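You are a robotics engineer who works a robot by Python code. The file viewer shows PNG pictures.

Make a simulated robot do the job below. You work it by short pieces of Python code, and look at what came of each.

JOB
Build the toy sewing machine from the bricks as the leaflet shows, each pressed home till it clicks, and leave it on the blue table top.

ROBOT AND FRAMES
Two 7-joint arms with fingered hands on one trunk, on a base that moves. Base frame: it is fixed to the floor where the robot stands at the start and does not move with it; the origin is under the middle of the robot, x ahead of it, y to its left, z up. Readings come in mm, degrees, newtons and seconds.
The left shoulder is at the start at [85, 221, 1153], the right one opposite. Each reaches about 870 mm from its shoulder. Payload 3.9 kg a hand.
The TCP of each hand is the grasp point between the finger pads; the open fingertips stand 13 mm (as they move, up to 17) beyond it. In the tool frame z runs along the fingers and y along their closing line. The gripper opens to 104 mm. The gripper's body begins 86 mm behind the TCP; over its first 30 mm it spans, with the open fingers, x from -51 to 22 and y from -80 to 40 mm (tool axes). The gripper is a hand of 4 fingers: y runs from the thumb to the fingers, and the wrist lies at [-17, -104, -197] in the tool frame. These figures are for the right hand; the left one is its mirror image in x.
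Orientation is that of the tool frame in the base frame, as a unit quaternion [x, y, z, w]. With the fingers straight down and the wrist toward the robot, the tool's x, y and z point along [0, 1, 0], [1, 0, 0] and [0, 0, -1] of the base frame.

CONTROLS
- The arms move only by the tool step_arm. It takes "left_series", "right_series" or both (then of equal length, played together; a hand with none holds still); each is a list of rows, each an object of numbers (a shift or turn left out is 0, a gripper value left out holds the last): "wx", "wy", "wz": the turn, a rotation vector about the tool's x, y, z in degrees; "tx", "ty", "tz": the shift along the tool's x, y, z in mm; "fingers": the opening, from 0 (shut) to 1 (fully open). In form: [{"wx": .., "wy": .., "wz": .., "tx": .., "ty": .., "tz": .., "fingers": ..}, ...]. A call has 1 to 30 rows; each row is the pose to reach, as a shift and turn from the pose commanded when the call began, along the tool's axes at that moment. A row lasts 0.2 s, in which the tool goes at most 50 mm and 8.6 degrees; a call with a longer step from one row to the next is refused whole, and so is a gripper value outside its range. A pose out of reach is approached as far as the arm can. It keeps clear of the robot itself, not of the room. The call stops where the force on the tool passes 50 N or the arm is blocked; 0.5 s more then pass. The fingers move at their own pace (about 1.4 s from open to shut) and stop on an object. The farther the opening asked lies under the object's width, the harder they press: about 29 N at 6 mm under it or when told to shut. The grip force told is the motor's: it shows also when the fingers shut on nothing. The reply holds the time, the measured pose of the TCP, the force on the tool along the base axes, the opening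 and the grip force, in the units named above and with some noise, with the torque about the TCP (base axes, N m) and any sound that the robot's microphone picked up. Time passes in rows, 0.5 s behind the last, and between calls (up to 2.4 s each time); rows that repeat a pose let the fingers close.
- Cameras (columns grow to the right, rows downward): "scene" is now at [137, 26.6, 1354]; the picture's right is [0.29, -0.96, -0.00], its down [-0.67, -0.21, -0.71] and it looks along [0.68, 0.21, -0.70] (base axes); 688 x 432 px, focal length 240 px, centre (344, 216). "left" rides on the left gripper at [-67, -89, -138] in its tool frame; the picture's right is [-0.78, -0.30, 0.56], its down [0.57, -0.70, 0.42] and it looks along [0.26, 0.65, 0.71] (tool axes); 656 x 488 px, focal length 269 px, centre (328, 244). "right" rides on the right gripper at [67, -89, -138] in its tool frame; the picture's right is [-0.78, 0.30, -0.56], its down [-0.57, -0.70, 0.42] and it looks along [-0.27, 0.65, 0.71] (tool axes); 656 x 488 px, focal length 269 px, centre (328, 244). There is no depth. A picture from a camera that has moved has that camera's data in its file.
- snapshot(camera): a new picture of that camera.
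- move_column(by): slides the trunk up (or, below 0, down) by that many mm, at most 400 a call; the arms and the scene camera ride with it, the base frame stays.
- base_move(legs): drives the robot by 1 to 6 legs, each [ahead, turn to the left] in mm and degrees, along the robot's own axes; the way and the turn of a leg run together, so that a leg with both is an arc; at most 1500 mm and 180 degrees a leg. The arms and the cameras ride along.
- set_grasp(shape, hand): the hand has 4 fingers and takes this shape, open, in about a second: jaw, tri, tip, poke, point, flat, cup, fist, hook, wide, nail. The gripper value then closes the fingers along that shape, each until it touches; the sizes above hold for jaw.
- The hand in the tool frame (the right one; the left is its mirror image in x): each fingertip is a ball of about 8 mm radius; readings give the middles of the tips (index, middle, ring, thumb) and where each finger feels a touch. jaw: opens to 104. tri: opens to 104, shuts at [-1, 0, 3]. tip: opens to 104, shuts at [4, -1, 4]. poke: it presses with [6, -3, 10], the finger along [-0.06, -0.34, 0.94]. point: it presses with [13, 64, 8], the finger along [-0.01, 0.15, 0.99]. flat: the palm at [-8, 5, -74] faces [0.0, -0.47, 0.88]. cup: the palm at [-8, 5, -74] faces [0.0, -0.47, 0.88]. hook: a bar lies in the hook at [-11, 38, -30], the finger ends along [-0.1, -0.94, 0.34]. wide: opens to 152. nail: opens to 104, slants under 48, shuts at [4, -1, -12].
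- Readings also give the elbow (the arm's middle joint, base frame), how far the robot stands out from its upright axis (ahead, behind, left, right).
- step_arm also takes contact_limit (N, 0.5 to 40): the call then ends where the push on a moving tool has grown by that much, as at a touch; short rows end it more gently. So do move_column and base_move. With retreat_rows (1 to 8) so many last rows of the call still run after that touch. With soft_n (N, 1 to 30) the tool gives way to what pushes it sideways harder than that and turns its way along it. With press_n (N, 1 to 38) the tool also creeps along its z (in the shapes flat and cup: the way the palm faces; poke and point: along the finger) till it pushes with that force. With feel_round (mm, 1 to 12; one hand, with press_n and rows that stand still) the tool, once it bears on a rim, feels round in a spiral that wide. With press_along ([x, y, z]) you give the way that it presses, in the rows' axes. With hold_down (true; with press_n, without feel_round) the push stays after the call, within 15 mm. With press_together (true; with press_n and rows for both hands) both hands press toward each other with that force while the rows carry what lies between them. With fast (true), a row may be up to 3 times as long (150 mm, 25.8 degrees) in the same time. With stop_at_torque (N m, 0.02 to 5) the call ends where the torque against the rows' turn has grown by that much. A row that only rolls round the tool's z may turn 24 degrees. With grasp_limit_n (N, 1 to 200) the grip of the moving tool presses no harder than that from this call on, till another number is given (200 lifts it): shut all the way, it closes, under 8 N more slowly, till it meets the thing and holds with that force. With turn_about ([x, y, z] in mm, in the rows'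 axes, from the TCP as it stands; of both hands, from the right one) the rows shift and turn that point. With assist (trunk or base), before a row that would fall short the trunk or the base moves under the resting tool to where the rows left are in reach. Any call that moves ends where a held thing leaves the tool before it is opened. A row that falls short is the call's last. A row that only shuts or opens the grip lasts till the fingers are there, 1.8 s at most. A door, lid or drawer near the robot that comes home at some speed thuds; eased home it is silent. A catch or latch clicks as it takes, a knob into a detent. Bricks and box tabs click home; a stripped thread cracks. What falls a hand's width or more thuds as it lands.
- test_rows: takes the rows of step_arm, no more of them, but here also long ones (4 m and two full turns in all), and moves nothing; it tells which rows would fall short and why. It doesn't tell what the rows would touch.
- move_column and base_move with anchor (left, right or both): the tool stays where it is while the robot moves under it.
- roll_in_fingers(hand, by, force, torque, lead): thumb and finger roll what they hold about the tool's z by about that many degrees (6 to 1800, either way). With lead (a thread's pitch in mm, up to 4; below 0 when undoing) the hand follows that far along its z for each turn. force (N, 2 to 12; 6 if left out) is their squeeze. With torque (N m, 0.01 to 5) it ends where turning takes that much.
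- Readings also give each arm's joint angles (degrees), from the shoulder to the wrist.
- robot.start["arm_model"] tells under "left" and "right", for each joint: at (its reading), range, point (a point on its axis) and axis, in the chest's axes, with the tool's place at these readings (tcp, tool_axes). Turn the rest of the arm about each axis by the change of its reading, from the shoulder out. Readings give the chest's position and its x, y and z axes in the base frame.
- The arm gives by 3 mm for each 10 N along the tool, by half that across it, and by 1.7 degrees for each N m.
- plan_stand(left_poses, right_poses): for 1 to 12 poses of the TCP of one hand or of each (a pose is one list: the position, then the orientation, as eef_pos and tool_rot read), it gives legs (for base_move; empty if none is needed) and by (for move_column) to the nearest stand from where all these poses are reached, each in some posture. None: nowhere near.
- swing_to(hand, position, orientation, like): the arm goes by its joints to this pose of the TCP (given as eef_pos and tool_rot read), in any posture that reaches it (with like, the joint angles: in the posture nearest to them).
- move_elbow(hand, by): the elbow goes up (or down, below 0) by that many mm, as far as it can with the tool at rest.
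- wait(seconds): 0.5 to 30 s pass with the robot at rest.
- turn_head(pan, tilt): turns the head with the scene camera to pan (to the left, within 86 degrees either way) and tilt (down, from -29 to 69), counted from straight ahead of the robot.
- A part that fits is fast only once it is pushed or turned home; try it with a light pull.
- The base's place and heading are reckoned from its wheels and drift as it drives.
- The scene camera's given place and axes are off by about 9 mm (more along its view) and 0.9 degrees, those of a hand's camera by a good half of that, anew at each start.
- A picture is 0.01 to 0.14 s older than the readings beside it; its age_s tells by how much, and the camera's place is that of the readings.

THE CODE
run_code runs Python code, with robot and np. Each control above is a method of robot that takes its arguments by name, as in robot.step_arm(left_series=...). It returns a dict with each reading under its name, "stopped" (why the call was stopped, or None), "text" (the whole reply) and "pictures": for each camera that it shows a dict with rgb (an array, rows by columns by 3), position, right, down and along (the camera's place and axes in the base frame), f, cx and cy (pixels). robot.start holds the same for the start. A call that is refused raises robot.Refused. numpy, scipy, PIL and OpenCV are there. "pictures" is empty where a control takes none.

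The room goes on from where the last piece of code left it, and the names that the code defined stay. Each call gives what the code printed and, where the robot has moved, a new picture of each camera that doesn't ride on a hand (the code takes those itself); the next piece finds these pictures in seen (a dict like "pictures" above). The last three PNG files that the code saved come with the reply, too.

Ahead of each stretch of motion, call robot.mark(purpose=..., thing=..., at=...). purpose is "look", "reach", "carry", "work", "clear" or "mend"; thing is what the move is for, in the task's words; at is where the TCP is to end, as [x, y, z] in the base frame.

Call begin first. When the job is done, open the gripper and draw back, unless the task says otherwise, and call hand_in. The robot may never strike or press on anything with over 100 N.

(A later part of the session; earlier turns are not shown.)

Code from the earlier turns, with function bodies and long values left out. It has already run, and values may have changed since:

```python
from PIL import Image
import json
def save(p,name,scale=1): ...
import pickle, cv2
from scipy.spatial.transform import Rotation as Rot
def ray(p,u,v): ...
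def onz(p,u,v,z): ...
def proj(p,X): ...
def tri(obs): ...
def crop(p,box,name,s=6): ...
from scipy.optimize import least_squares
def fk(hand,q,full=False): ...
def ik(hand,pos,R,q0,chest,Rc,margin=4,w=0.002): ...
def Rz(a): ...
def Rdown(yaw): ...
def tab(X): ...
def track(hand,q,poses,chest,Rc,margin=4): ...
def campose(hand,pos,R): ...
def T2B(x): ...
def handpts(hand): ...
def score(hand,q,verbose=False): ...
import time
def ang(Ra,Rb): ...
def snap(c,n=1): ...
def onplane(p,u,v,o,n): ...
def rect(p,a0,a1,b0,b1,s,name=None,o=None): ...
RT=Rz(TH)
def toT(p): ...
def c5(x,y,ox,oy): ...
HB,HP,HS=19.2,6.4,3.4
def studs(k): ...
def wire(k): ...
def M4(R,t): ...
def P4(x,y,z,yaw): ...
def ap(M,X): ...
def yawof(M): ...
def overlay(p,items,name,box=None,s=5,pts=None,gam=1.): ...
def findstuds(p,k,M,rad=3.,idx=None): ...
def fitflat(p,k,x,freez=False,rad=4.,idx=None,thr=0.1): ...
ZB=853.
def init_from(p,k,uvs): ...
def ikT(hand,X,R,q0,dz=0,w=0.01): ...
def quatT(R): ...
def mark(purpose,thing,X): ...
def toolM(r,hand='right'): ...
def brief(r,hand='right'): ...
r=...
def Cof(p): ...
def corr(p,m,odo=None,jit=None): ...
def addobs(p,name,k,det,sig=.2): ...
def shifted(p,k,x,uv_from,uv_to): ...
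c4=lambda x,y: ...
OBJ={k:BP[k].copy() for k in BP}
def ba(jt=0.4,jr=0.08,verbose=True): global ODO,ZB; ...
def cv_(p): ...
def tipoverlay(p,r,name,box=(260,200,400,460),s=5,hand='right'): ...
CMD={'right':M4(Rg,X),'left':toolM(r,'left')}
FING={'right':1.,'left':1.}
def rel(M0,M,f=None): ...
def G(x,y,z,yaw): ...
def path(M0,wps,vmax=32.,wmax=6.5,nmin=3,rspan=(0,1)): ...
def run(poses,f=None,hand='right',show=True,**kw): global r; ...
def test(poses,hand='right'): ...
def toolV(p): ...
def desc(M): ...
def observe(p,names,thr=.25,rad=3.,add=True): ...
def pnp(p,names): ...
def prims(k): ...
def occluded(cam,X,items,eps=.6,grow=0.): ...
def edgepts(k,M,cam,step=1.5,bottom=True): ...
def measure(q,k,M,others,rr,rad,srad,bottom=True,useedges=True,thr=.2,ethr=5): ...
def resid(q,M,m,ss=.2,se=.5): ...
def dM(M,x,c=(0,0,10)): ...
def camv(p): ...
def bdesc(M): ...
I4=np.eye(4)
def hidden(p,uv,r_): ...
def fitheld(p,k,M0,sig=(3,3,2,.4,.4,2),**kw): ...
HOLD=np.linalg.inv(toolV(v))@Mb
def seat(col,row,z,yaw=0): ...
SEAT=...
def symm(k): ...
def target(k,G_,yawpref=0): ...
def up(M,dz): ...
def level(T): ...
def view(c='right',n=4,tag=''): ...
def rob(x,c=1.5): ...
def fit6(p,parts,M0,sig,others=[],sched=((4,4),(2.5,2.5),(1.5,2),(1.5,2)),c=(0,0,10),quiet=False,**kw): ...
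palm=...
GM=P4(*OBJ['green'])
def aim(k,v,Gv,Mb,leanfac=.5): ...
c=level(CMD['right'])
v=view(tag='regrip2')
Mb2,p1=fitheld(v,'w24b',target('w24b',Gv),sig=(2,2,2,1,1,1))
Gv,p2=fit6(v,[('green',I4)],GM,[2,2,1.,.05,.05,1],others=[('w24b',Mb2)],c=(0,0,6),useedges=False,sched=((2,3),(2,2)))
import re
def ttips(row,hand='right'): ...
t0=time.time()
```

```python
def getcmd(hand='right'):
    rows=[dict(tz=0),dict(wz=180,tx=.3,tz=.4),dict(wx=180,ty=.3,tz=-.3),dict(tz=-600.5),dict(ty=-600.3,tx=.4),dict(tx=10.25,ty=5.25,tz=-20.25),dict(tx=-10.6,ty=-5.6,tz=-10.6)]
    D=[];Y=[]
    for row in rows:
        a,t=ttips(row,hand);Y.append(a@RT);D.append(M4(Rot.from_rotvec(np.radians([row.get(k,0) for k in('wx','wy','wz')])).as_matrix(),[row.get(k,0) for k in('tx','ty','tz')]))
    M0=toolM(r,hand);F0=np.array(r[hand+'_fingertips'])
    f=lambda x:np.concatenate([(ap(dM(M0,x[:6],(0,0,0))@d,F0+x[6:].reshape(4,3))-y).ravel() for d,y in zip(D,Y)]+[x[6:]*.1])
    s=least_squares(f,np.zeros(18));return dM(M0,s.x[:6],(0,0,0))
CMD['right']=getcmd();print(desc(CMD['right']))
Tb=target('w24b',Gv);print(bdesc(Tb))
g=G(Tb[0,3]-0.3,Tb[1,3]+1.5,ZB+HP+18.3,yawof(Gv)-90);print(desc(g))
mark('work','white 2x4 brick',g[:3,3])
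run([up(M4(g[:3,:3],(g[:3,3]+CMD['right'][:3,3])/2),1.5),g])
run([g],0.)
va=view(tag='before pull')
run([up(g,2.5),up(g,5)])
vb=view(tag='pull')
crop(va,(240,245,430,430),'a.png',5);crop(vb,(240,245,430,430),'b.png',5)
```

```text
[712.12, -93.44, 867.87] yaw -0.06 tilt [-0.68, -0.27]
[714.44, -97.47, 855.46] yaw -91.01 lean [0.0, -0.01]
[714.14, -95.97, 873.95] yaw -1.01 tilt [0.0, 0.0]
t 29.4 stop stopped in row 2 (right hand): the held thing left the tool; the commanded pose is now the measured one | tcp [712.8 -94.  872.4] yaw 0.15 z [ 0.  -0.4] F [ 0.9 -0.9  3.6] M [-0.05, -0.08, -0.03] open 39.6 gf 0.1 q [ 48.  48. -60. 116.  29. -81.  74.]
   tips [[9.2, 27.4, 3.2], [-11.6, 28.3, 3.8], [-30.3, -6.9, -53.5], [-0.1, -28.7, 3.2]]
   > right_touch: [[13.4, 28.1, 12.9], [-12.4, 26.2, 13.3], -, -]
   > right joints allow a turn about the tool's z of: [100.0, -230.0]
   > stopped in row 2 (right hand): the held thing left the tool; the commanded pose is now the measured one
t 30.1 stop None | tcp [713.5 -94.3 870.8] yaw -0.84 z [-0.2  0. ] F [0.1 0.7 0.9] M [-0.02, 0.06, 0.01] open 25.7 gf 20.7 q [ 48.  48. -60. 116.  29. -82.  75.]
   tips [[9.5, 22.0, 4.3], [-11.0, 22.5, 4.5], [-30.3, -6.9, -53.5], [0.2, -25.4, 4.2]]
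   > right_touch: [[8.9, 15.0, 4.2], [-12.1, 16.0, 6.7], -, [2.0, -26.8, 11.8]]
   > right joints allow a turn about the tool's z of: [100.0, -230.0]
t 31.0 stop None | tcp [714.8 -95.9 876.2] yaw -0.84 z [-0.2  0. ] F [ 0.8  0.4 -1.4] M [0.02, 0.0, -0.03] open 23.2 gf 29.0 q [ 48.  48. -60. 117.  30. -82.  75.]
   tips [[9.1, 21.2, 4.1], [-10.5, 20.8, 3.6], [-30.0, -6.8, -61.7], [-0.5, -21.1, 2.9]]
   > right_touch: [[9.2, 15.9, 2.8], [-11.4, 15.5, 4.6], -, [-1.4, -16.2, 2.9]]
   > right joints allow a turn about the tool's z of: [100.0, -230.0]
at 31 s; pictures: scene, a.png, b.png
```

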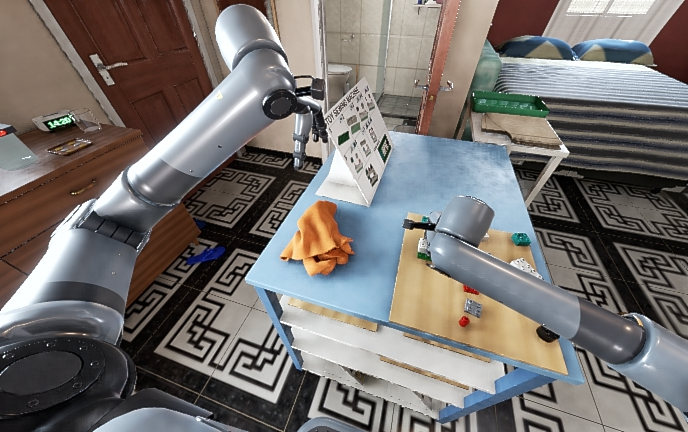

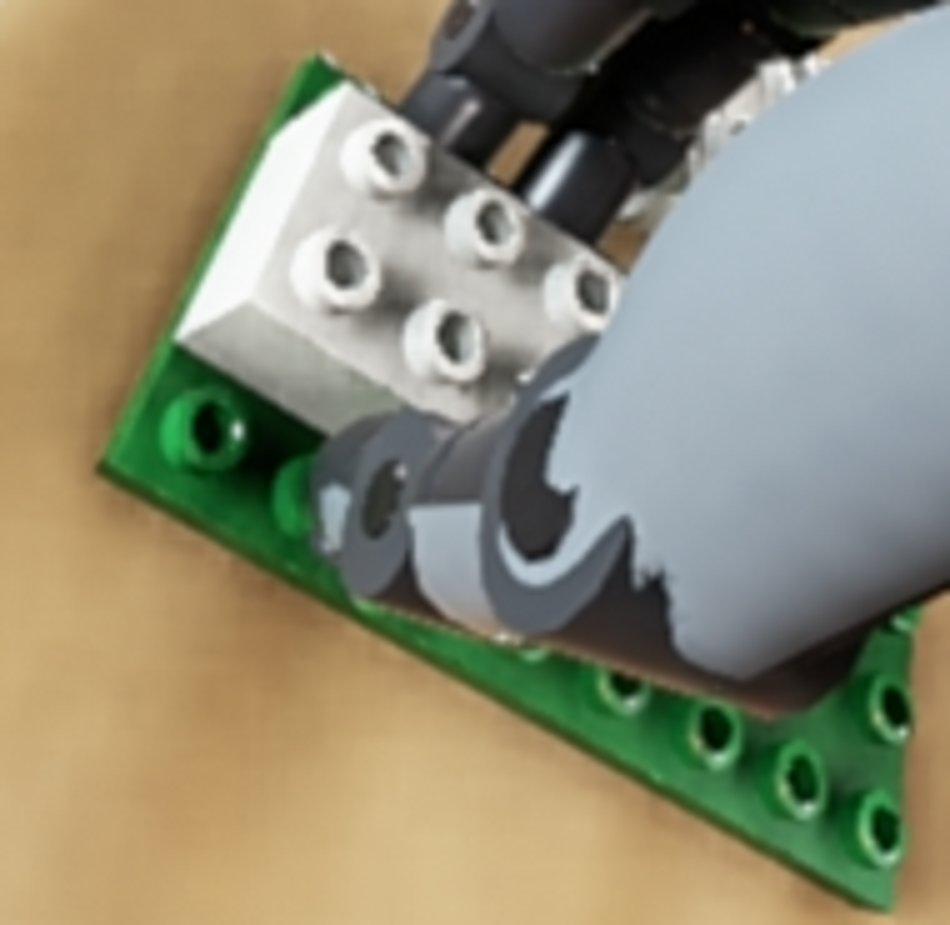

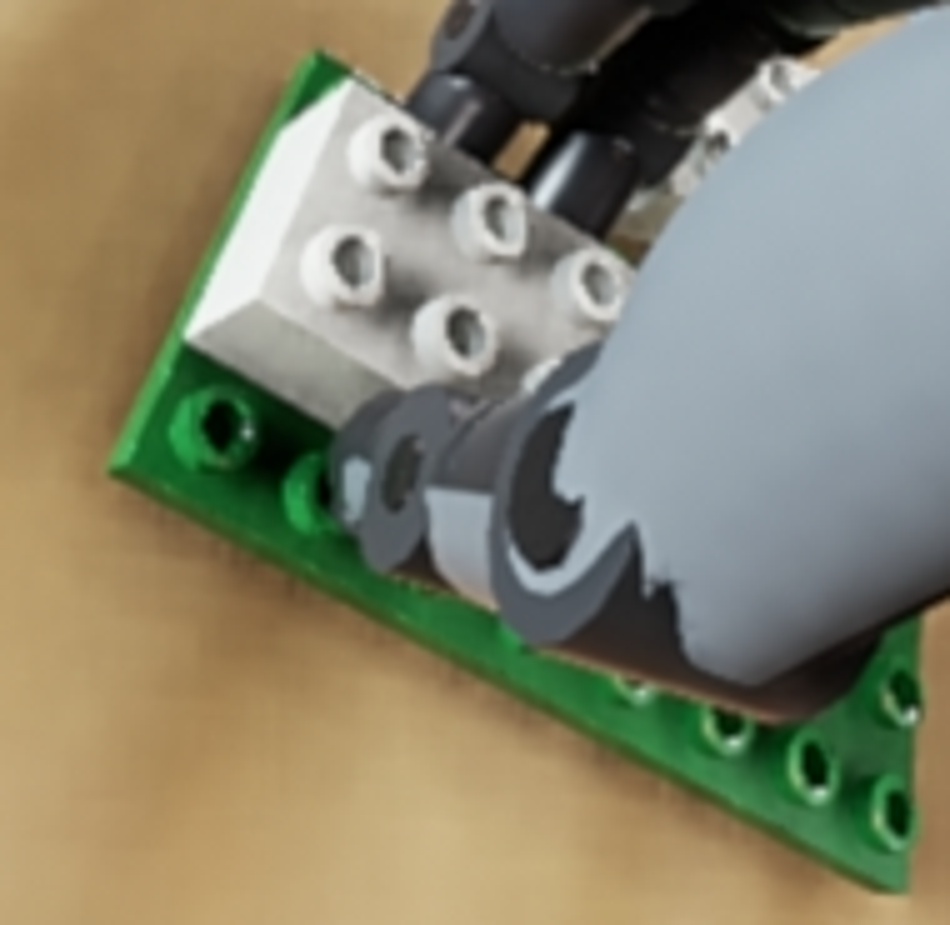

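```python
CMD['right']=getcmd();print(desc(CMD['right']))
c=CMD['right'].copy()
run([up(c,-2.5),up(c,-4.5)])
run([CMD['right']],0.36)
run([up(c,-2),up(c,0)])
run([CMD['right']],0.)
va=view(tag='regripped')
```

```text
[714.03, -94.32, 876.24] yaw -1.19 tilt [-0.26, 0.07]
t 31.8 stop None | tcp [716.2 -94.5 872.6] yaw -0.84 z [-0.2  0. ] F [ 0.1 -0.1 -1.3] M [-0.02, -0.04, 0.01] open 23.4 gf 28.7 q [ 48.  48. -60. 116.  29. -82.  75.]
   tips [[9.1, 21.2, 4.1], [-10.5, 20.8, 3.6], [-29.7, -3.8, -64.6], [-0.5, -21.1, 2.9]]
   > right_touch: [[8.6, 15.7, 4.5], [-11.2, 16.1, 4.8], -, [-0.4, -16.0, 3.3]]
   > right joints allow a turn about the tool's z of: [100.0, -230.0]
t 33.2 stop None | tcp [716.1 -94.4 872.7] yaw -0.84 z [-0.2  0. ] F [0.2 0.  0.6] M [-0.01, -0.03, 0.01] open 36.9 gf 0.1 q [ 48.  48. -60. 116.  29. -82.  75.]
   tips [[9.8, 26.9, 4.4], [-11.2, 27.3, 3.3], [-29.9, -7.4, -54.7], [0.1, -28.4, 2.8]]
   > right joints allow a turn about the tool's z of: [100.0, -230.0]
t 33.8 stop None | tcp [715.8 -94.9 875.9] yaw -0.84 z [-0.2  0. ] F [0.9 0.3 0.7] M [-0.03, -0.0, 0.01] open 36.9 gf 0.1 q [ 48.  48. -60. 116.  30. -82.  75.]
   tips [[9.8, 26.9, 4.4], [-11.2, 27.3, 3.3], [-30.0, -6.4, -54.1], [0.1, -28.4, 2.8]]
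   > right joints allow a turn about the tool's z of: [100.0, -230.0]
t 35.1 stop None | tcp [715.6 -94.6 876.4] yaw -0.84 z [-0.2  0. ] F [-0.4  0.5  0.5] M [0.03, 0.04, 0.01] open 23.0 gf 29.3 q [ 48.  48. -60. 116.  30. -82.  75.]
   tips [[9.4, 20.5, 4.2], [-10.5, 20.5, 3.3], [-29.7, -7.9, -59.1], [0.2, -21.5, 3.5]]
   > right_touch: [[7.5, 15.4, 4.5], [-10.9, 15.4, 4.2], -, [-0.3, -15.5, 3.4]]
   > right joints allow a turn about the tool's z of: [100.0, -230.0]
at 35 s; pictures: scene
```

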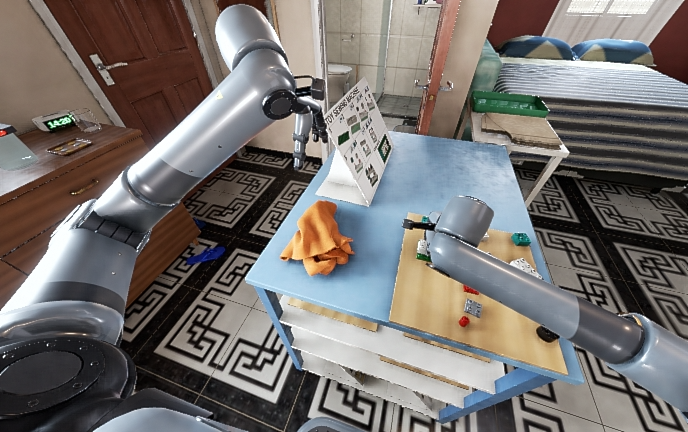

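```python
c=CMD['right'].copy()
run([c]*7,press_n=38)
C2=getcmd();print(desc(C2));CMD['right']=C2
vb=view(tag='press3')
crop(va,(250,245,380,375),'a.png',7);crop(vb,(250,245,380,375),'b.png',7)
```

```text
t 36.8 stop None | tcp [715.  -93.3 871.2] yaw -1.0 z [1.3 0.4] F [-0.7 -4.9 37.9] M [0.01, 0.3, -0.06] open 24.6 gf 28.6 q [ 47.  47. -60. 115.  27. -81.  75.]
   tips [[8.1, 19.0, 4.3], [-11.2, 19.2, 3.0], [-29.7, -4.4, -63.4], [-1.5, -21.6, 1.3]]
   > right_touch: [[8.9, 14.4, 4.0], [-10.3, 15.2, 2.7], -, [0.0, -20.4, 4.6]]
   > right joints allow a turn about the tool's z of: [100.0, -230.0]
   > heard: click
[714.06, -94.5, 847.66] yaw -1.15 tilt [-0.26, 0.06]
at 37 s; pictures: scene, a.png, b.png
```

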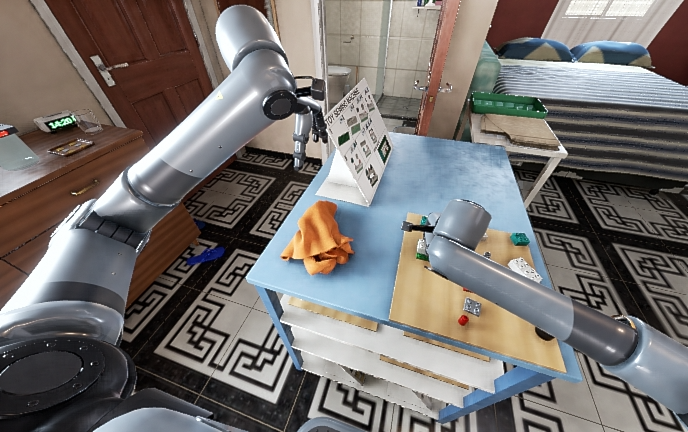

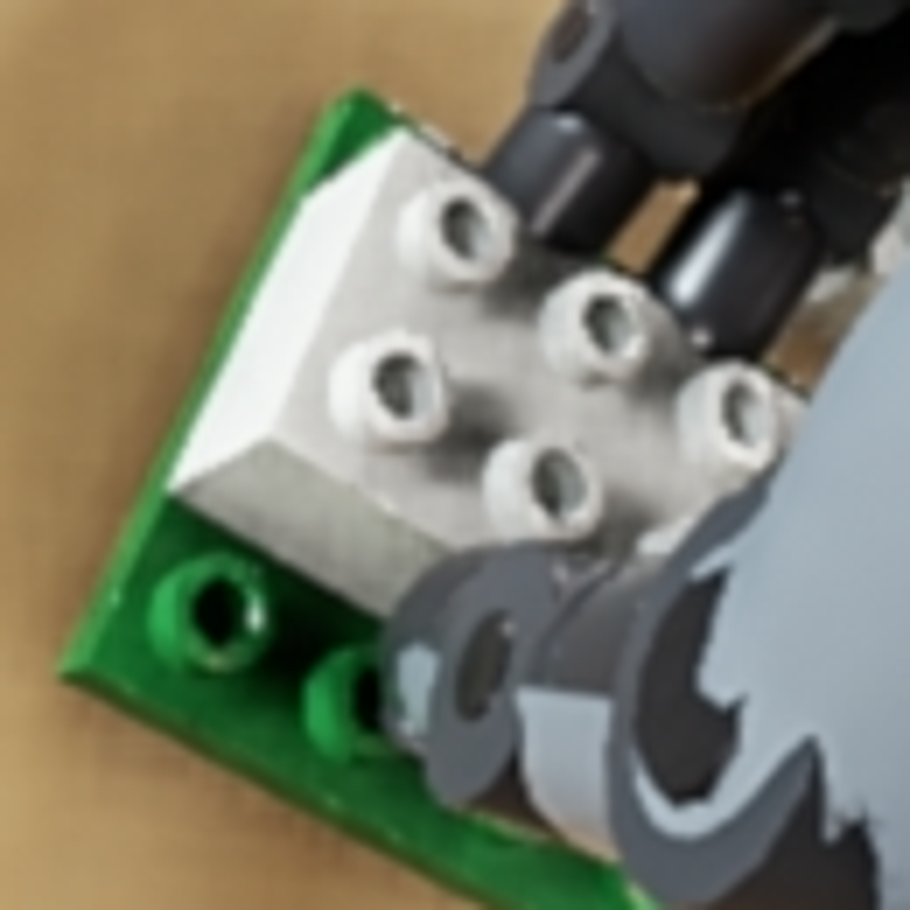

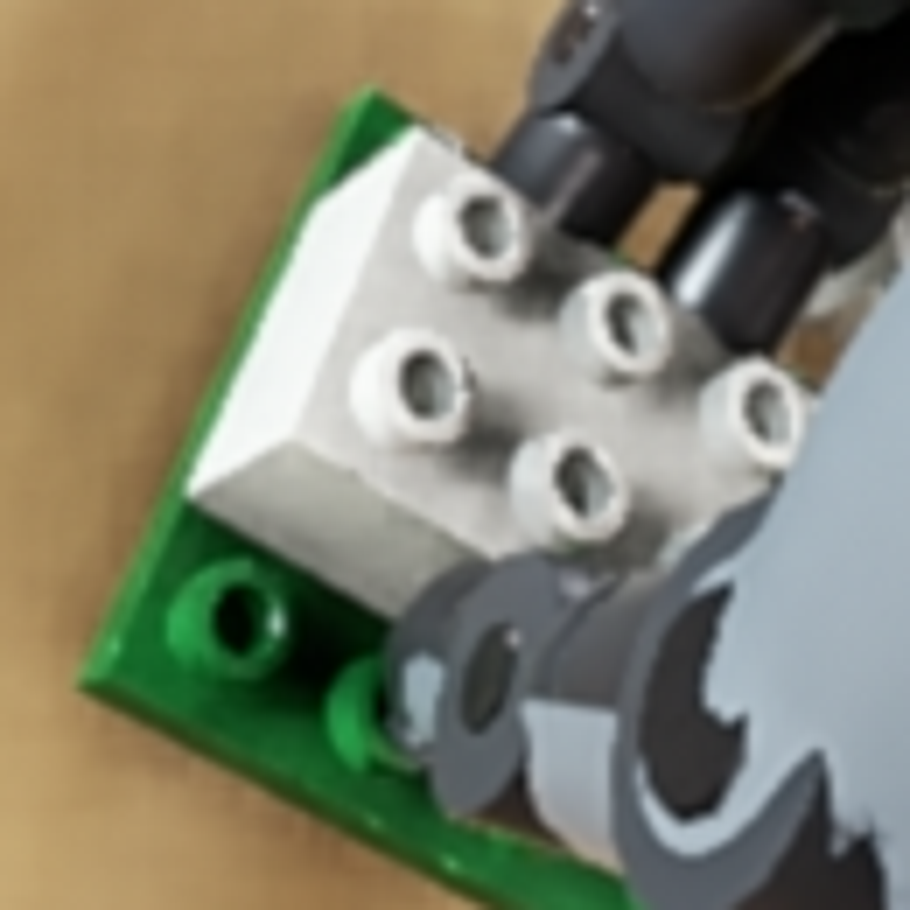

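```python
def gpose(k,yawoff,h=20.3,dx=0.,dy=0.,pos=None):
    b=OBJ[k];yaw=b[3]+yawoff;p=np.r_[b[:2],ZB+h]+Rdown(yaw)@[dx,dy,0];return G(*p,yaw)
def transfer(M0,M1,zc,rspan=(.15,.85),vmax=34,wmax=7,rise=None):
    a,b=M0[:3,3],M1[:3,3];d=b-a;dist=np.hypot(*d[:2]);fr=min(.3,35/dist)
    z0=a[2]+(zc-a[2])*.62 if rise is None else a[2]+rise;z1=b[2]+(zc-b[2])*.62
    w=[np.r_[a[:2],z0],np.r_[a[:2]+d[:2]*fr,zc],np.r_[b[:2]-d[:2]*fr,zc],np.r_[b[:2],z1],M1]
    return path(M0,w,vmax=vmax,wmax=wmax,rspan=rspan)
def release(ztcp,opening,thing):
    """ease the push off, then open where the hand stands"""
    c=CMD['right'];dz=ztcp-c[2,3];n=2 if dz>8 else 1
    ps=[up(c,dz*(i+1)/n) for i in range(n)];mark('clear',thing,ps[-1][:3,3])
    return run(ps+[ps[-1]],[FING['right']]*n+[opening])
release(872.3,0.40,'white 2x4 brick')
g=gpose('w24a',-90,dx=.5,dy=1.);print(desc(g))
ps=transfer(CMD['right'],g,ZB+70);print(len(ps),[p[:3,3].round().tolist() for p in ps]);test(ps)
```

```text
t 38.7 stop None | tcp [715.2 -95.  871.8] yaw -0.84 z [-0.2  0. ] F [-0.7  0.4  0.3] M [-0.04, 0.02, 0.0] open 41.6 gf 0.0 q [ 47.  48. -60. 116.  29. -82.  74.]
   tips [[9.6, 28.4, 4.1], [-11.7, 28.1, 3.9], [-29.6, -6.9, -54.8], [0.0, -29.9, 3.2]]
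   > right joints allow a turn about the tool's z of: [100.0, -230.0]
[715.22, -323.82, 869.55] yaw -56.35 tilt [0.0, 0.0]
16 [[714.0, -94.0, 881.0], [714.0, -94.0, 893.0], [714.0, -96.0, 905.0], [714.0, -113.0, 916.0], [714.0, -136.0, 919.0], [714.0, -159.0, 919.0], [715.0, -184.0, 919.0], [715.0, -210.0, 919.0], [715.0, -237.0, 919.0], [715.0, -262.0, 919.0], [715.0, -285.0, 919.0], [715.0, -308.0, 915.0], [715.0, -323.0, 903.0], [715.0, -324.0, 891.0], [715.0, -324.0, 878.0], [715.0, -324.0, 870.0]]
every row is in reach
right fingertips at the last pose, as now bent (base frame): [[806.0, -110.0, 865.0], [794.0, -125.0, 865.0], [755.0, -118.0, 924.0], [756.0, -80.0, 866.0]]
at 39 s; pictures: scene
```

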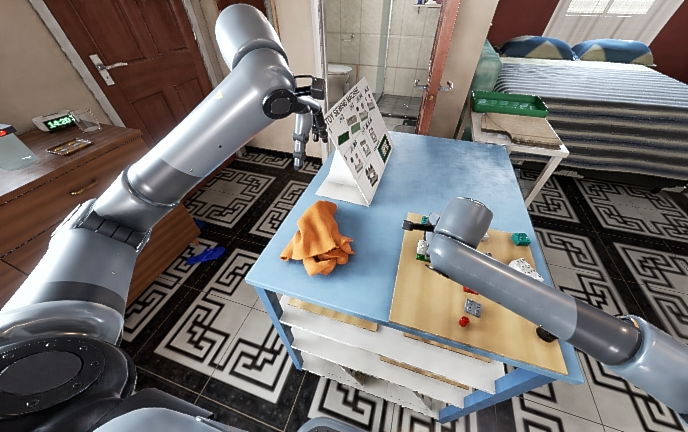

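```python
mark('reach','second white 2x4 brick',g[:3,3])
run(ps,0.42)
v=view(tag='at w24a');print(desc(toolV(v)))
Mb,p1=fitheld(v,'w24a',P4(*OBJ['w24a']),sig=(2,2,.7,.1,.1,1));print(bdesc(Mb));print('in tool',bdesc(np.linalg.inv(toolV(v))@Mb))
overlay(cv_(v),[('w24a',Mb)],'a.png',pts=p1,box=(240,200,420,400),s=5)
```

```text
t 42.4 stop None | tcp [ 714.8 -322.3  868.3] yaw -56.17 z [-0.1 -0. ] F [ 0.3 -0.3  0.1] M [-0.02, -0.01, 0.0] open 42.8 gf 0.1 q [  35.   60.  -46.  113.   31. -101.  105.]
   tips [[10.1, 28.4, 4.1], [-10.3, 28.5, 4.1], [-30.1, -6.8, -54.0], [0.0, -29.9, 3.2]]
   > right joints allow a turn about the tool's z of: [70.0, -260.0]
[714.62, -322.48, 868.1] yaw -56.37 tilt [-0.23, -0.14]
  fit ['w24a'] d [-0.9, 0.06, -0.87, 0.05, 0.05, -0.17] sd [0.06, 0.22, 0.32, 0.1, 0.1, 0.18] n 6 131 med 0.18
[713.34, -323.2, 848.38] yaw 33.48 lean [0.05, -0.05]
in tool [-1.37, -0.1, 19.73] yaw 0.15 lean [-0.26, 0.06]
at 42 s; pictures: scene, a.png
```

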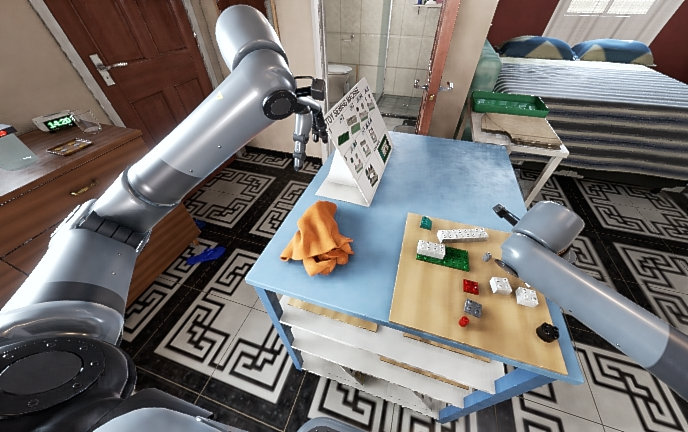

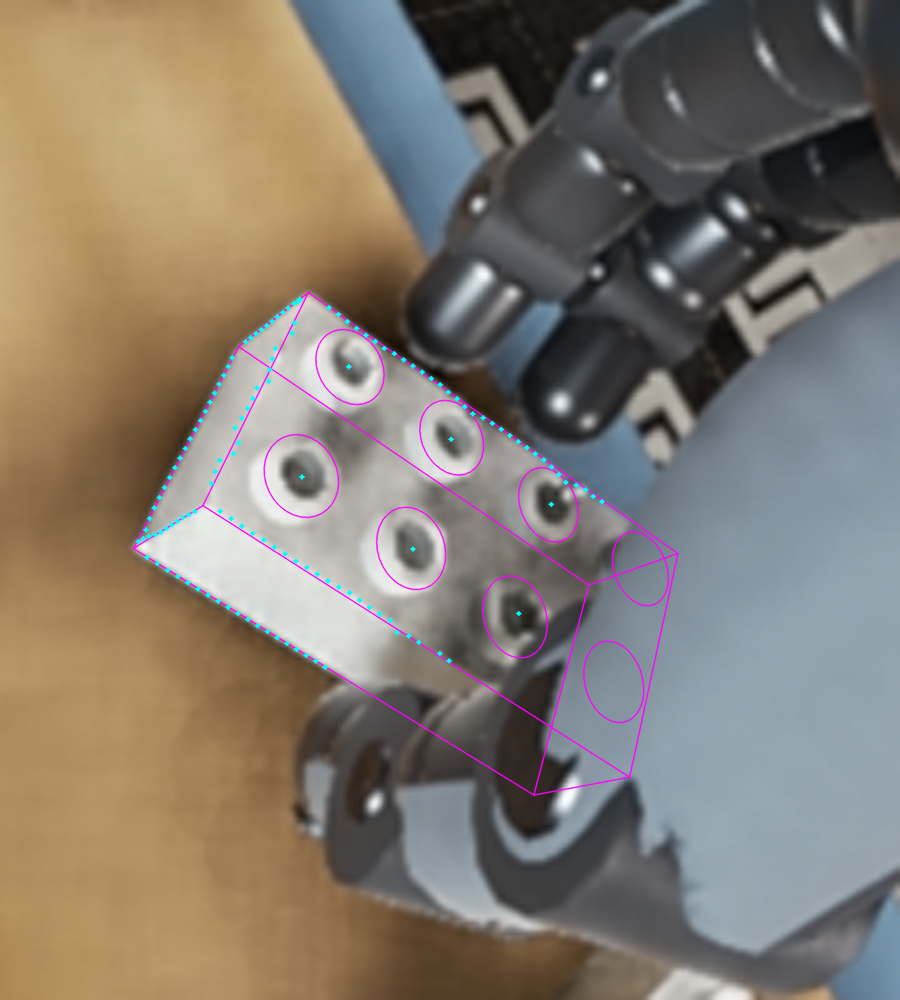

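```python
BUILT=['w24b']
def parts(): return [('green',I4)]+[(k,SEAT[k]) for k in BUILT]
def fitmodel(v,G0,held=None,sig=(2,2,1.,.05,.05,1),edges=False,**kw):
    return fit6(v,parts(),G0,sig,others=[held] if held else [],c=(0,0,6),useedges=edges,sched=((3,3.5),(2,2.2),(1.5,2)),**kw)
Gv,p2=fitmodel(vb,Gv,sig=(3,3,.7,.05,.05,1));print(bdesc(Gv));GM=P4(Gv[0,3],Gv[1,3],ZB,yawof(Gv))
def grip(k,Mb,f=0.,sig=(2,2,.7,1,1,2),**kw):
    global HOLD,v
    run([CMD['right']],f,**kw);v=view(tag='grip '+k)
    M,p1=fitheld(v,k,Mb,sig=sig);HOLD=np.linalg.inv(toolV(v))@M;print('in tool',bdesc(HOLD));return M,p1
Mb,p1=grip('w24a',Mb)
def place_pose(k,yawpref=0): return level(target(k,GM,yawpref)@np.linalg.inv(HOLD))
Tg=place_pose('w24a');hv=up(Tg,10);hv[1,3]-=4;print(desc(hv))
ps=transfer(CMD['right'],hv,ZB+62);print(len(ps),[p[:3,3].round().tolist() for p in ps]);
mark('carry','second white 2x4 brick',Tg[:3,3])
run(ps)
def look(k,sigb=(1.5,1.5,.7,.7,.7,1),sigm=(2,2,1.,.05,.05,1),tag='hover',edges=False,yawpref=0):
    global v,Gv,Mb
    v=view(tag=tag+' '+k);print(desc(toolV(v)),'|',desc(CMD['right']))
    Mb,p1=fitheld(v,k,toolV(v)@HOLD,sig=sigb,others=[(a,GM@m) for a,m in parts()])
    Gv,p2=fitmodel(v,GM,(k,Mb),sigm,edges);print('model',bdesc(Gv))
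    print('brick in seat frame',bdesc(np.linalg.inv(target(k,Gv,yawpref))@Mb))
    q=cv_(v);cam=q['position'];items=[(k,Mb)]+[(a,Gv@m) for a,m in parts()]
    drawvis(v,items,'a.png',np.vstack([p1,p2]))
def drawvis(p,items,name,pts=None,box=None,gam=.8):
    q=cv_(p);cam=q['position'];segs=[]
    for k,M in items:
        for e in wire(k):
            X=np.vstack([np.linspace(a,b,max(2,int(np.linalg.norm(b-a)/.7))) for a,b in zip(e,e[1:])]);X=ap(M,X)
            ok=~occluded(cam,X,items);uv=proj(q,X[ok]);
            if p['cam']=='right': uv=np.array([u for u in uv if cv2.pointPolygonTest(palm,(float(u[0]),float(u[1])),False)<0]).reshape(-1,2)
            segs.append(uv)
    uv=np.vstack(segs);H,W=p['rgb'].shape[:2]
    if box is None: box=(int(max(0,uv[:,0].min()-12)),int(max(0,uv[:,1].min()-12)),int(min(W,uv[:,0].max()+12)),int(min(H,uv[:,1].max()+12)))
    s=int(max(2,min(10,1300/(box[2]-box[0]),1100/(box[3]-box[1]))))
    im=cv2.resize((255*(p['rgb'][box[1]:box[3],box[0]:box[2]]/255.)**gam).astype(np.uint8),None,fx=s,fy=s,interpolation=cv2.INTER_CUBIC)
    for u in (uv-box[:2])*s-.5: cv2.circle(im,tuple(np.round(u*16).astype(int).tolist()),10,(255,0,255),-1,cv2.LINE_AA,4)
    if pts is not None:
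        for u in (np.array(pts)-box[:2])*s-.5: cv2.circle(im,tuple(np.round(u*16).astype(int).tolist()),24,(0,255,255),-1,cv2.LINE_AA,4)
    Image.fromarray(im).save(name)
look('w24a')
```

```text
fit ['green', 'w24b'] d [-0.33, -1.49, 1.27, -0.02, 0.0, 1.09] sd [0.1, 0.15, 0.21, 0.05, 0.05, 0.07] n 7 0 med 0.38
[713.54, -130.96, 850.32] yaw 90.08 lean [0.0, 0.02]
t 43.9 stop None | tcp [ 714.8 -322.5  868.7] yaw -56.28 z [0. 0.] F [-0.2 -0.6 -0.3] M [-0.01, -0.03, -0.01] open 24.5 gf 28.6 q [  35.   60.  -46.  113.   31. -101.  105.]
   tips [[9.0, 20.0, 3.6], [-10.8, 19.7, 2.9], [-30.1, -7.5, -59.0], [-0.4, -21.2, 1.9]]
   > right_touch: [[9.6, 14.7, 3.8], [-10.6, 15.6, 3.3], -, [-0.1, -15.9, 1.9]]
   > right joints allow a turn about the tool's z of: [70.0, -260.0]
  fit ['w24a'] d [-0.7, -0.32, 0.06, 0.33, 1.06, 0.15] sd [0.08, 0.25, 0.36, 0.34, 0.35, 0.23] n 5 113 med 0.24
in tool [-2.0, -0.56, 20.09] yaw -0.02 lean [0.46, 0.95]
[713.81, -165.11, 885.76] yaw 0.06 tilt [0.0, 0.0]
16 [[715.0, -324.0, 876.0], [715.0, -324.0, 885.0], [715.0, -324.0, 894.0], [715.0, -319.0, 902.0], [715.0, -303.0, 909.0], [715.0, -285.0, 911.0], [715.0, -269.0, 911.0], [715.0, -251.0, 911.0], [714.0, -233.0, 911.0], [714.0, -216.0, 911.0], [714.0, -200.0, 911.0], [714.0, -182.0, 909.0], [714.0, -168.0, 905.0], [714.0, -165.0, 900.0], [714.0, -165.0, 892.0], [714.0, -165.0, 886.0]]
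t 47.6 stop None | tcp [ 713.5 -165.6  883.5] yaw -0.11 z [-0.1  0.1] F [ 1.2 -0.2 -0.8] M [-0.0, -0.01, -0.02] open 23.6 gf 28.7 q [ 40.  58. -52. 121.  33. -77.  68.]
   tips [[9.0, 20.0, 3.6], [-10.9, 20.5, 4.3], [-29.9, -5.6, -65.2], [0.2, -21.4, 3.2]]
   > right_touch: [[9.6, 15.5, 3.8], [-10.7, 15.9, 3.7], -, [-0.4, -16.4, 3.2]]
   > right joints allow a turn about the tool's z of: [100.0, -230.0]
[714.58, -164.8, 883.41] yaw -0.23 tilt [-0.16, -0.13] | [713.81, -165.11, 885.76] yaw 0.06 tilt [-0.0, -0.0]
  fit ['w24a'] d [-0.43, 1.03, 0.99, -0.24, 0.31, -1.09] sd [0.2, 0.13, 0.32, 0.3, 0.31, 0.21] n 6 104 med 0.4
  fit ['green', 'w24b'] d [-0.22, -0.54, -0.41, -0.0, 0.01, 0.11] sd [0.07, 0.04, 0.14, 0.05, 0.05, 0.06] n 16 0 med 0.42
model [713.32, -131.49, 848.83] yaw 90.18 lean [0.01, 0.0]
brick in seat frame [-2.36, -0.04, 9.08] yaw -1.48 lean [0.81, -1.42]
at 48 s; pictures: scene, a.png
```

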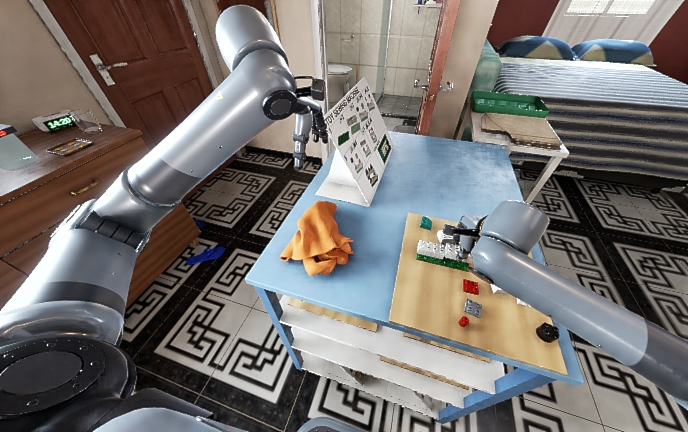

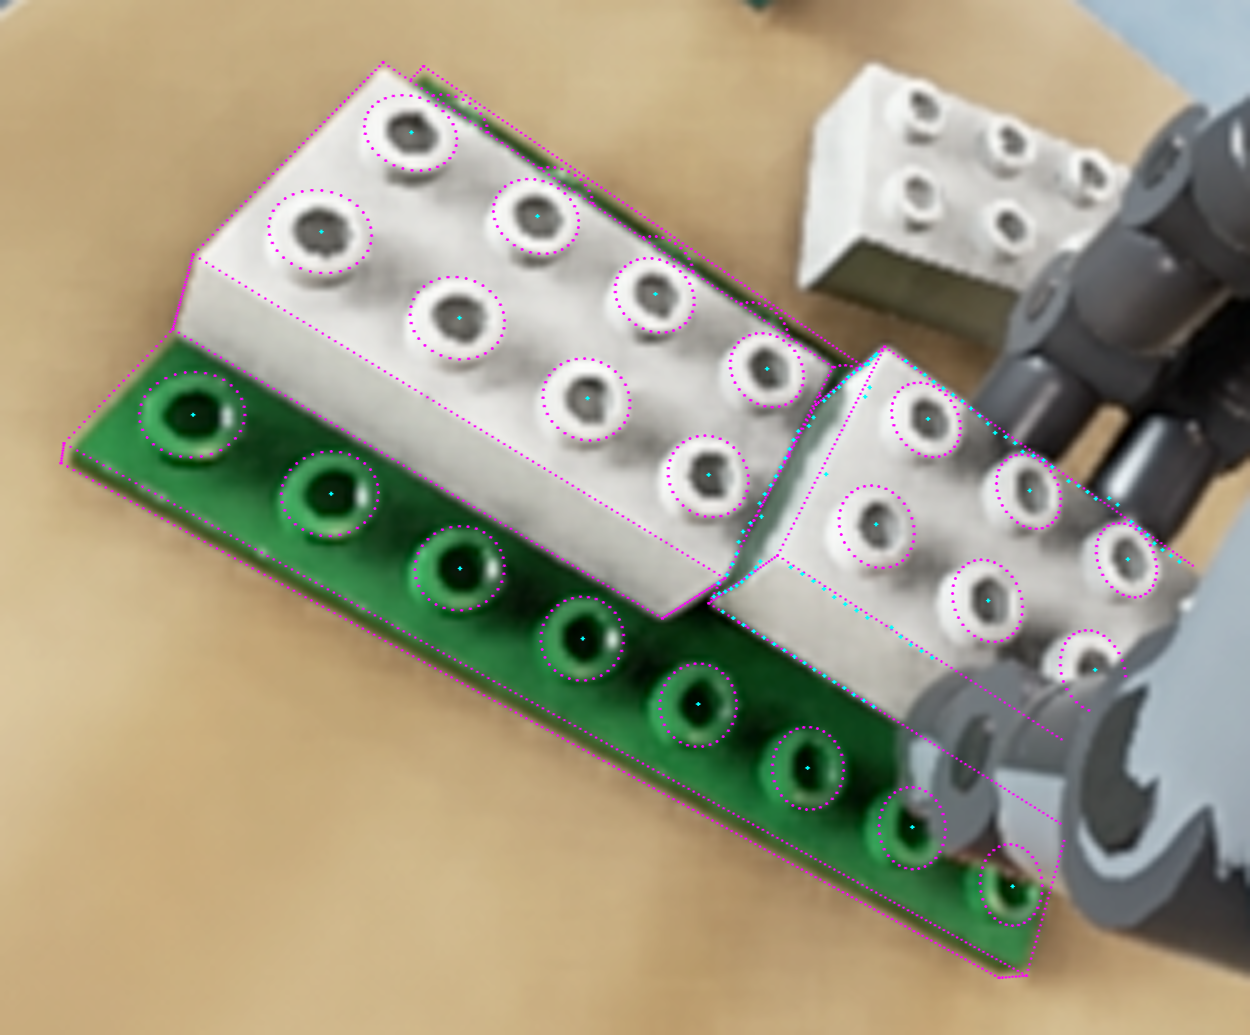

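```python
def press(k,F,n=7,lead=4.3,leanfac=.5,thing='',yawpref=0,**kw):
    global Tg
    Tt=target(k,Gv,yawpref);D=Tt@np.linalg.inv(Mb);rv=Rot.from_matrix(D[:3,:3]).as_rotvec();rv[:2]*=leanfac
    R=Rot.from_rotvec(rv).as_matrix();Tg=M4(R,Tt[:3,3]-R@Mb[:3,3])@v['cmd'];print('aim',desc(Tg))
    mark('work',thing,Tg[:3,3])
    c=CMD['right'];mid=M4(Tg[:3,:3],np.r_[Tg[:2,3],(c[2,3]+Tg[2,3]+lead)/2])
    run([mid,up(Tg,lead)])
    run([CMD['right']]*n,press_n=F,**kw)
    CMD['right']=getcmd();print('cmd',desc(CMD['right']))
    return 'click' in r['text']
ok=press('w24a',38,n=8,thing='second white 2x4 brick')
look('w24a',sigb=(2,2,3,2,2,2),tag='pressed')
```

```text
aim [713.48, -162.9, 876.69] yaw 1.54 tilt [0.7, 0.42]
t 48.2 stop None | tcp [ 714.3 -164.5  879.5] yaw 1.29 z [0.9 0.3] F [-0.2 -0.9  0. ] M [-0.04, 0.02, 0.01] open 23.6 gf 29.3 q [ 39.  59. -52. 121.  32. -75.  67.]
   tips [[9.0, 20.0, 3.6], [-10.9, 20.5, 4.3], [-29.9, -5.6, -65.2], [0.2, -21.4, 3.2]]
   > right_touch: [[8.2, 14.4, 4.3], [-10.4, 15.3, 4.0], -, [0.4, -16.6, 2.7]]
   > right joints allow a turn about the tool's z of: [100.0, -230.0]
t 50.0 stop None | tcp [ 714.4 -161.9  870.9] yaw 1.54 z [1.8 0.7] F [-3.8 -3.1 36.9] M [-0.02, 0.33, 0.0] open 25.1 gf 28.8 q [ 38.  58. -53. 120.  30. -73.  67.]
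   tips [[8.9, 18.3, 3.9], [-11.1, 19.2, 2.4], [-29.9, -5.6, -65.2], [0.6, -21.8, 2.4]]
   > right_touch: [[8.7, 15.5, 3.3], [-10.5, 14.4, 3.0], -, [1.1, -19.6, 4.8]]
   > right joints allow a turn about the tool's z of: [110.0, -230.0]
   > heard: click
cmd [713.63, -163.19, 847.71] yaw 1.54 tilt [0.67, 0.45]
[713.65, -162.34, 871.69] yaw 1.40 tilt [1.93, 0.49] | [713.63, -163.19, 847.71] yaw 1.54 tilt [0.67, 0.45]
  fit ['w24a'] d [-1.43, 0.67, 4.35, -0.62, 1.77, -1.5] sd [0.25, 0.2, 0.33, 0.43, 0.32, 0.26] n 6 89 med 0.47
  fit ['green', 'w24b'] d [-1.27, -0.57, 0.17, 0.01, 0.01, -0.04] sd [0.09, 0.04, 0.15, 0.05, 0.05, 0.08] n 14 0 med 0.5
model [712.28, -131.52, 849.42] yaw 90.04 lean [0.01, -0.01]
brick in seat frame [-0.1, 0.21, 0.11] yaw -0.11 lean [0.63, -0.77]
at 50 s; pictures: scene, a.png
```

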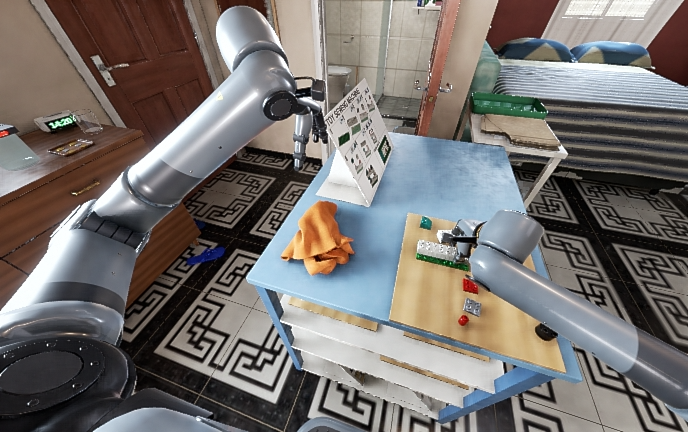

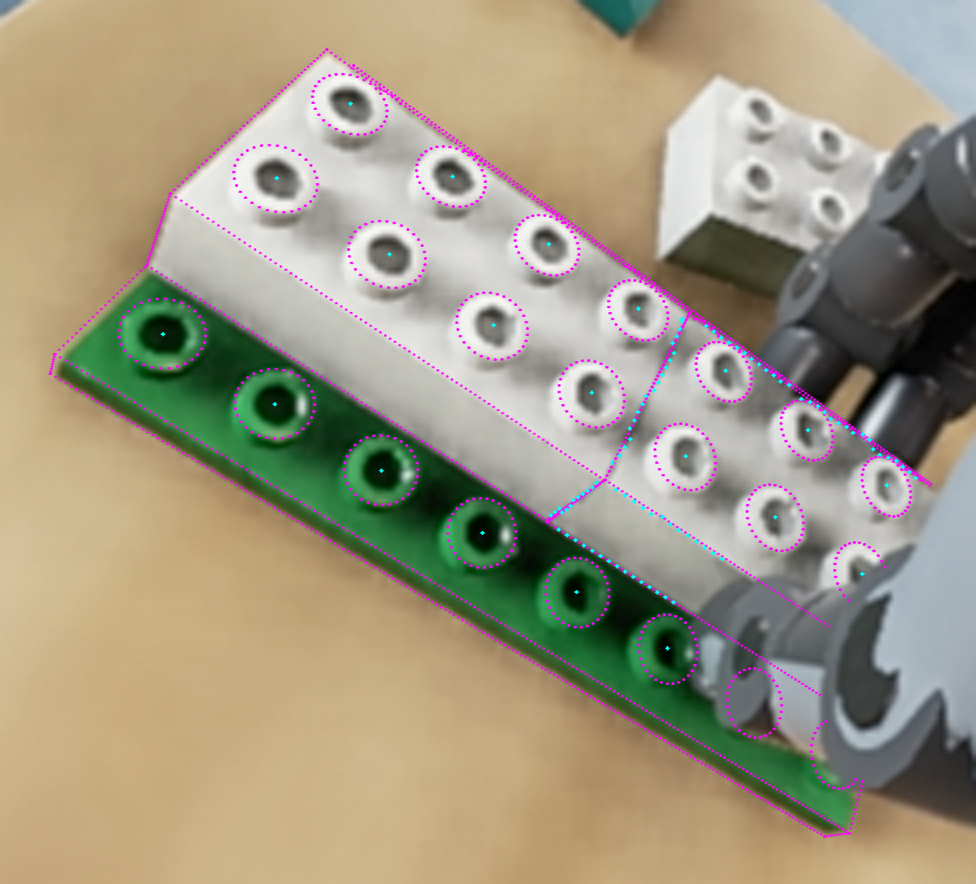

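```python
BUILT.append('w24a');GM=P4(Gv[0,3],Gv[1,3],ZB,yawof(Gv))
def ztcp(): return (toolM(r)[2,3]+toolV(v)[2,3])/2+1.0
def fetch(k,g,zc,f,thing,**kw):
    global Mb,v
    ps=transfer(CMD['right'],g,zc,**kw);t=robot.test_rows(right_series=[rel(CMD['right'],M) for M in ps])['text'];print(len(ps),t.split('\n')[0])
    if 'every row' not in t: return
    mark('reach',thing,g[:3,3]);run(ps,[FING['right']]*3+[f]*(len(ps)-3))
    v=view(tag='at '+k);print(desc(toolV(v)))
    Mb,p1=fitheld(v,k,P4(*OBJ[k]),sig=(2,2,.7,.1,.1,1));print(bdesc(Mb));print('in tool',bdesc(np.linalg.inv(toolV(v))@Mb))
    drawvis(v,[(k,Mb)],'a.png',p1,box=(260,215,400,385))
release(ztcp(),0.40,'second white 2x4 brick')
fetch('w22a',gpose('w22a',0,h=19.5,dx=-.3,dy=.5),ZB+66,0.42,'white 2x2 brick')
```

```text
t 51.9 stop None | tcp [ 714.5 -164.9  872. ] yaw 1.38 z [0.6 0.4] F [-0.4 -0.5  0.5] M [-0.0, 0.03, 0.02] open 41.8 gf 0.0 q [ 39.  58. -52. 120.  31. -74.  67.]
   tips [[9.3, 27.7, 4.1], [-10.0, 29.4, 4.1], [-29.2, -7.3, -55.2], [-0.5, -30.3, 2.5]]
   > right joints allow a turn about the tool's z of: [100.0, -230.0]
8 every row is in reach
t 54.0 stop None | tcp [ 656.  -261.6  867.9] yaw 9.65 z [0.1 0.1] F [-0.2 -0.1 -0.5] M [0.04, 0.02, 0.01] open 43.4 gf 0.1 q [ 19.  82. -39. 132.  41. -56.  56.]
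   tips [[8.9, 28.5, 4.7], [-11.0, 30.7, 4.5], [-29.4, -6.9, -53.7], [-0.5, -30.7, 2.6]]
   > right joints allow a turn about the tool's z of: [110.0, -220.0]
[656.5, -260.55, 866.33] yaw 9.66 tilt [0.18, 0.1]
  fit ['w22a'] d [0.93, 0.1, -1.36, 0.02, 0.01, 1.08] sd [0.25, 0.13, 0.36, 0.1, 0.1, 0.25] n 4 114 med 0.33
[657.56, -260.48, 847.89] yaw 10.94 lean [0.01, -0.02]
in tool [-0.13, 1.0, 18.45] yaw 88.72 lean [0.04, 0.2]
at 54 s; pictures: scene, a.png
```

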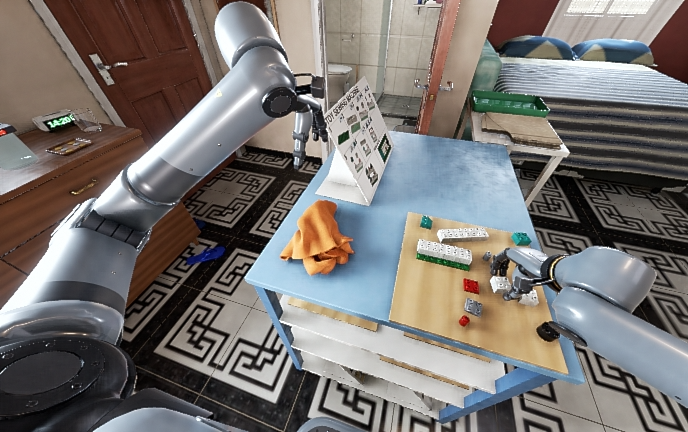

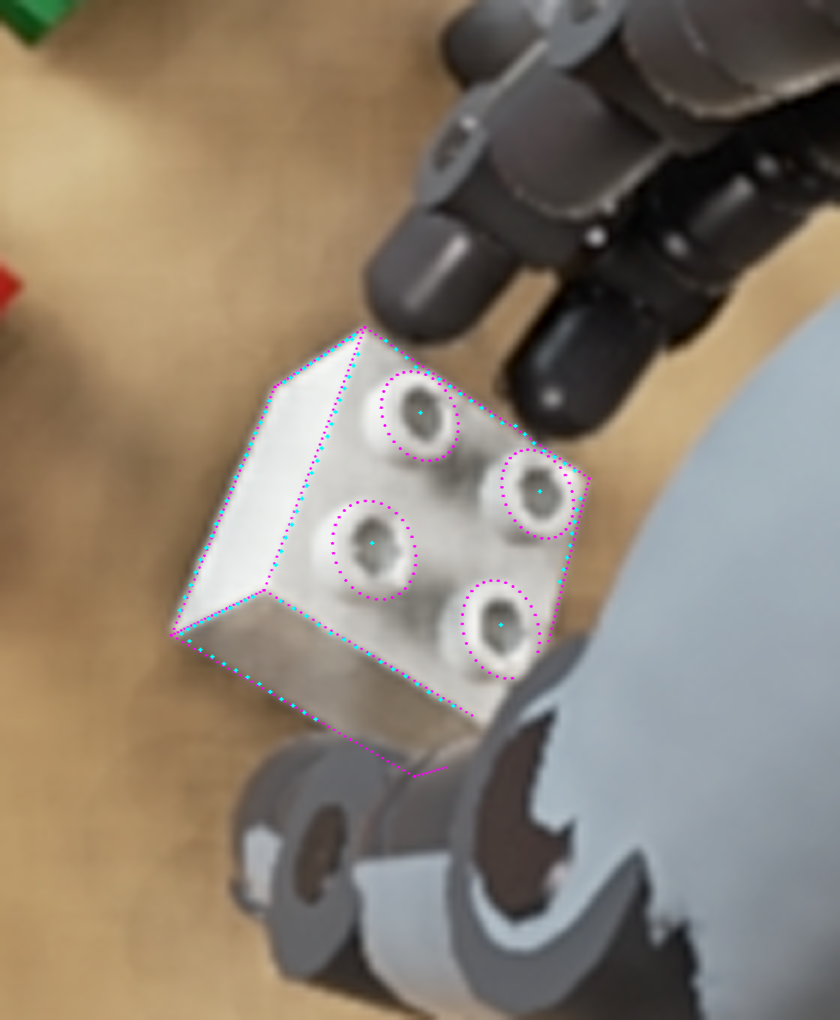

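```python
def carry(k,zc,thing,hover=9.,yawpref=0,**kw):
    Tg=place_pose(k,yawpref);hv=up(Tg,hover);print('hover',desc(hv))
    ps=transfer(CMD['right'],hv,zc,**kw);t=robot.test_rows(right_series=[rel(CMD['right'],M) for M in ps])['text'];print(len(ps),t.split('\n')[0],[p[:3,3].round().astype(int).tolist() for p in ps])
    if 'every row' not in t: return
    mark('carry',thing,Tg[:3,3]);run(ps);look(k,yawpref=yawpref)
Mb,p1=grip('w22a',Mb)
carry('w22a',ZB+74,'white 2x2 brick',vmax=28)
```

```text
t 55.7 stop None | tcp [ 656.4 -261.9  868. ] yaw 9.65 z [0.1 0.1] F [ 0.3  0.1 -0.4] M [-0.01, 0.02, 0.02] open 24.9 gf 29.1 q [ 19.  82. -39. 132.  41. -56.  56.]
   tips [[9.5, 19.1, 2.9], [-10.7, 19.8, 3.3], [-29.9, -6.8, -60.8], [-0.1, -22.1, 1.6]]
   > right_touch: [[9.3, 14.5, 3.5], [-11.0, 14.8, 3.8], -, [-1.5, -16.2, 1.6]]
   > right joints allow a turn about the tool's z of: [110.0, -220.0]
  fit ['w22a'] d [-0.59, -0.35, -0.92, 0.67, 1.17, -1.79] sd [0.3, 0.15, 0.41, 0.36, 0.46, 0.28] n 4 96 med 0.3
in tool [0.07, -0.17, 19.41] yaw 90.47 lean [-0.89, 1.22]
hover [712.0, -83.29, 903.26] yaw 0.52 tilt [0.0, 0.0]
12 every row is in reach [[657, -261, 879], [657, -261, 894], [658, -258, 909], [665, -235, 922], [672, -212, 923], [680, -186, 923], [689, -159, 923], [696, -134, 923], [703, -111, 923], [710, -88, 919], [712, -83, 913], [712, -83, 903]]
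t 58.6 stop None | tcp [713.  -83.  904.8] yaw 0.47 z [ 0.2 -0.1] F [-1.2 -0.7 -0.7] M [0.0, 0.01, -0.02] open 24.8 gf 28.6 q [ 49.  46. -57. 118.  31. -86.  72.]
   tips [[9.5, 19.1, 2.9], [-10.7, 19.8, 3.3], [-29.9, -4.8, -64.4], [-0.1, -22.1, 1.6]]
   > right_touch: [[9.4, 14.7, 2.7], [-11.6, 15.5, 2.8], -, [-0.9, -16.1, 2.3]]
   > right joints allow a turn about the tool's z of: [100.0, -230.0]
[714.09, -83.5, 903.68] yaw 0.30 tilt [0.19, -0.24] | [712.0, -83.29, 903.26] yaw 0.52 tilt [0.0, 0.0]
  fit ['w22a'] d [0.03, -0.2, -0.16, 0.0, -0.09, 0.02] sd [0.28, 0.19, 0.41, 0.33, 0.44, 0.27] n 4 94 med 0.29
  fit ['green', 'w24b', 'w24a'] d [1.37, -0.24, 0.62, -0.0, 0.0, 0.16] sd [0.1, 0.2, 0.28, 0.05, 0.05, 0.07] n 9 0 med 0.25
model [713.64, -131.76, 849.87] yaw 90.19 lean [0.0, 0.0]
brick in seat frame [0.56, 0.04, 8.64] yaw -0.34 lean [0.94, -0.65]
at 59 s; pictures: scene, a.png
```

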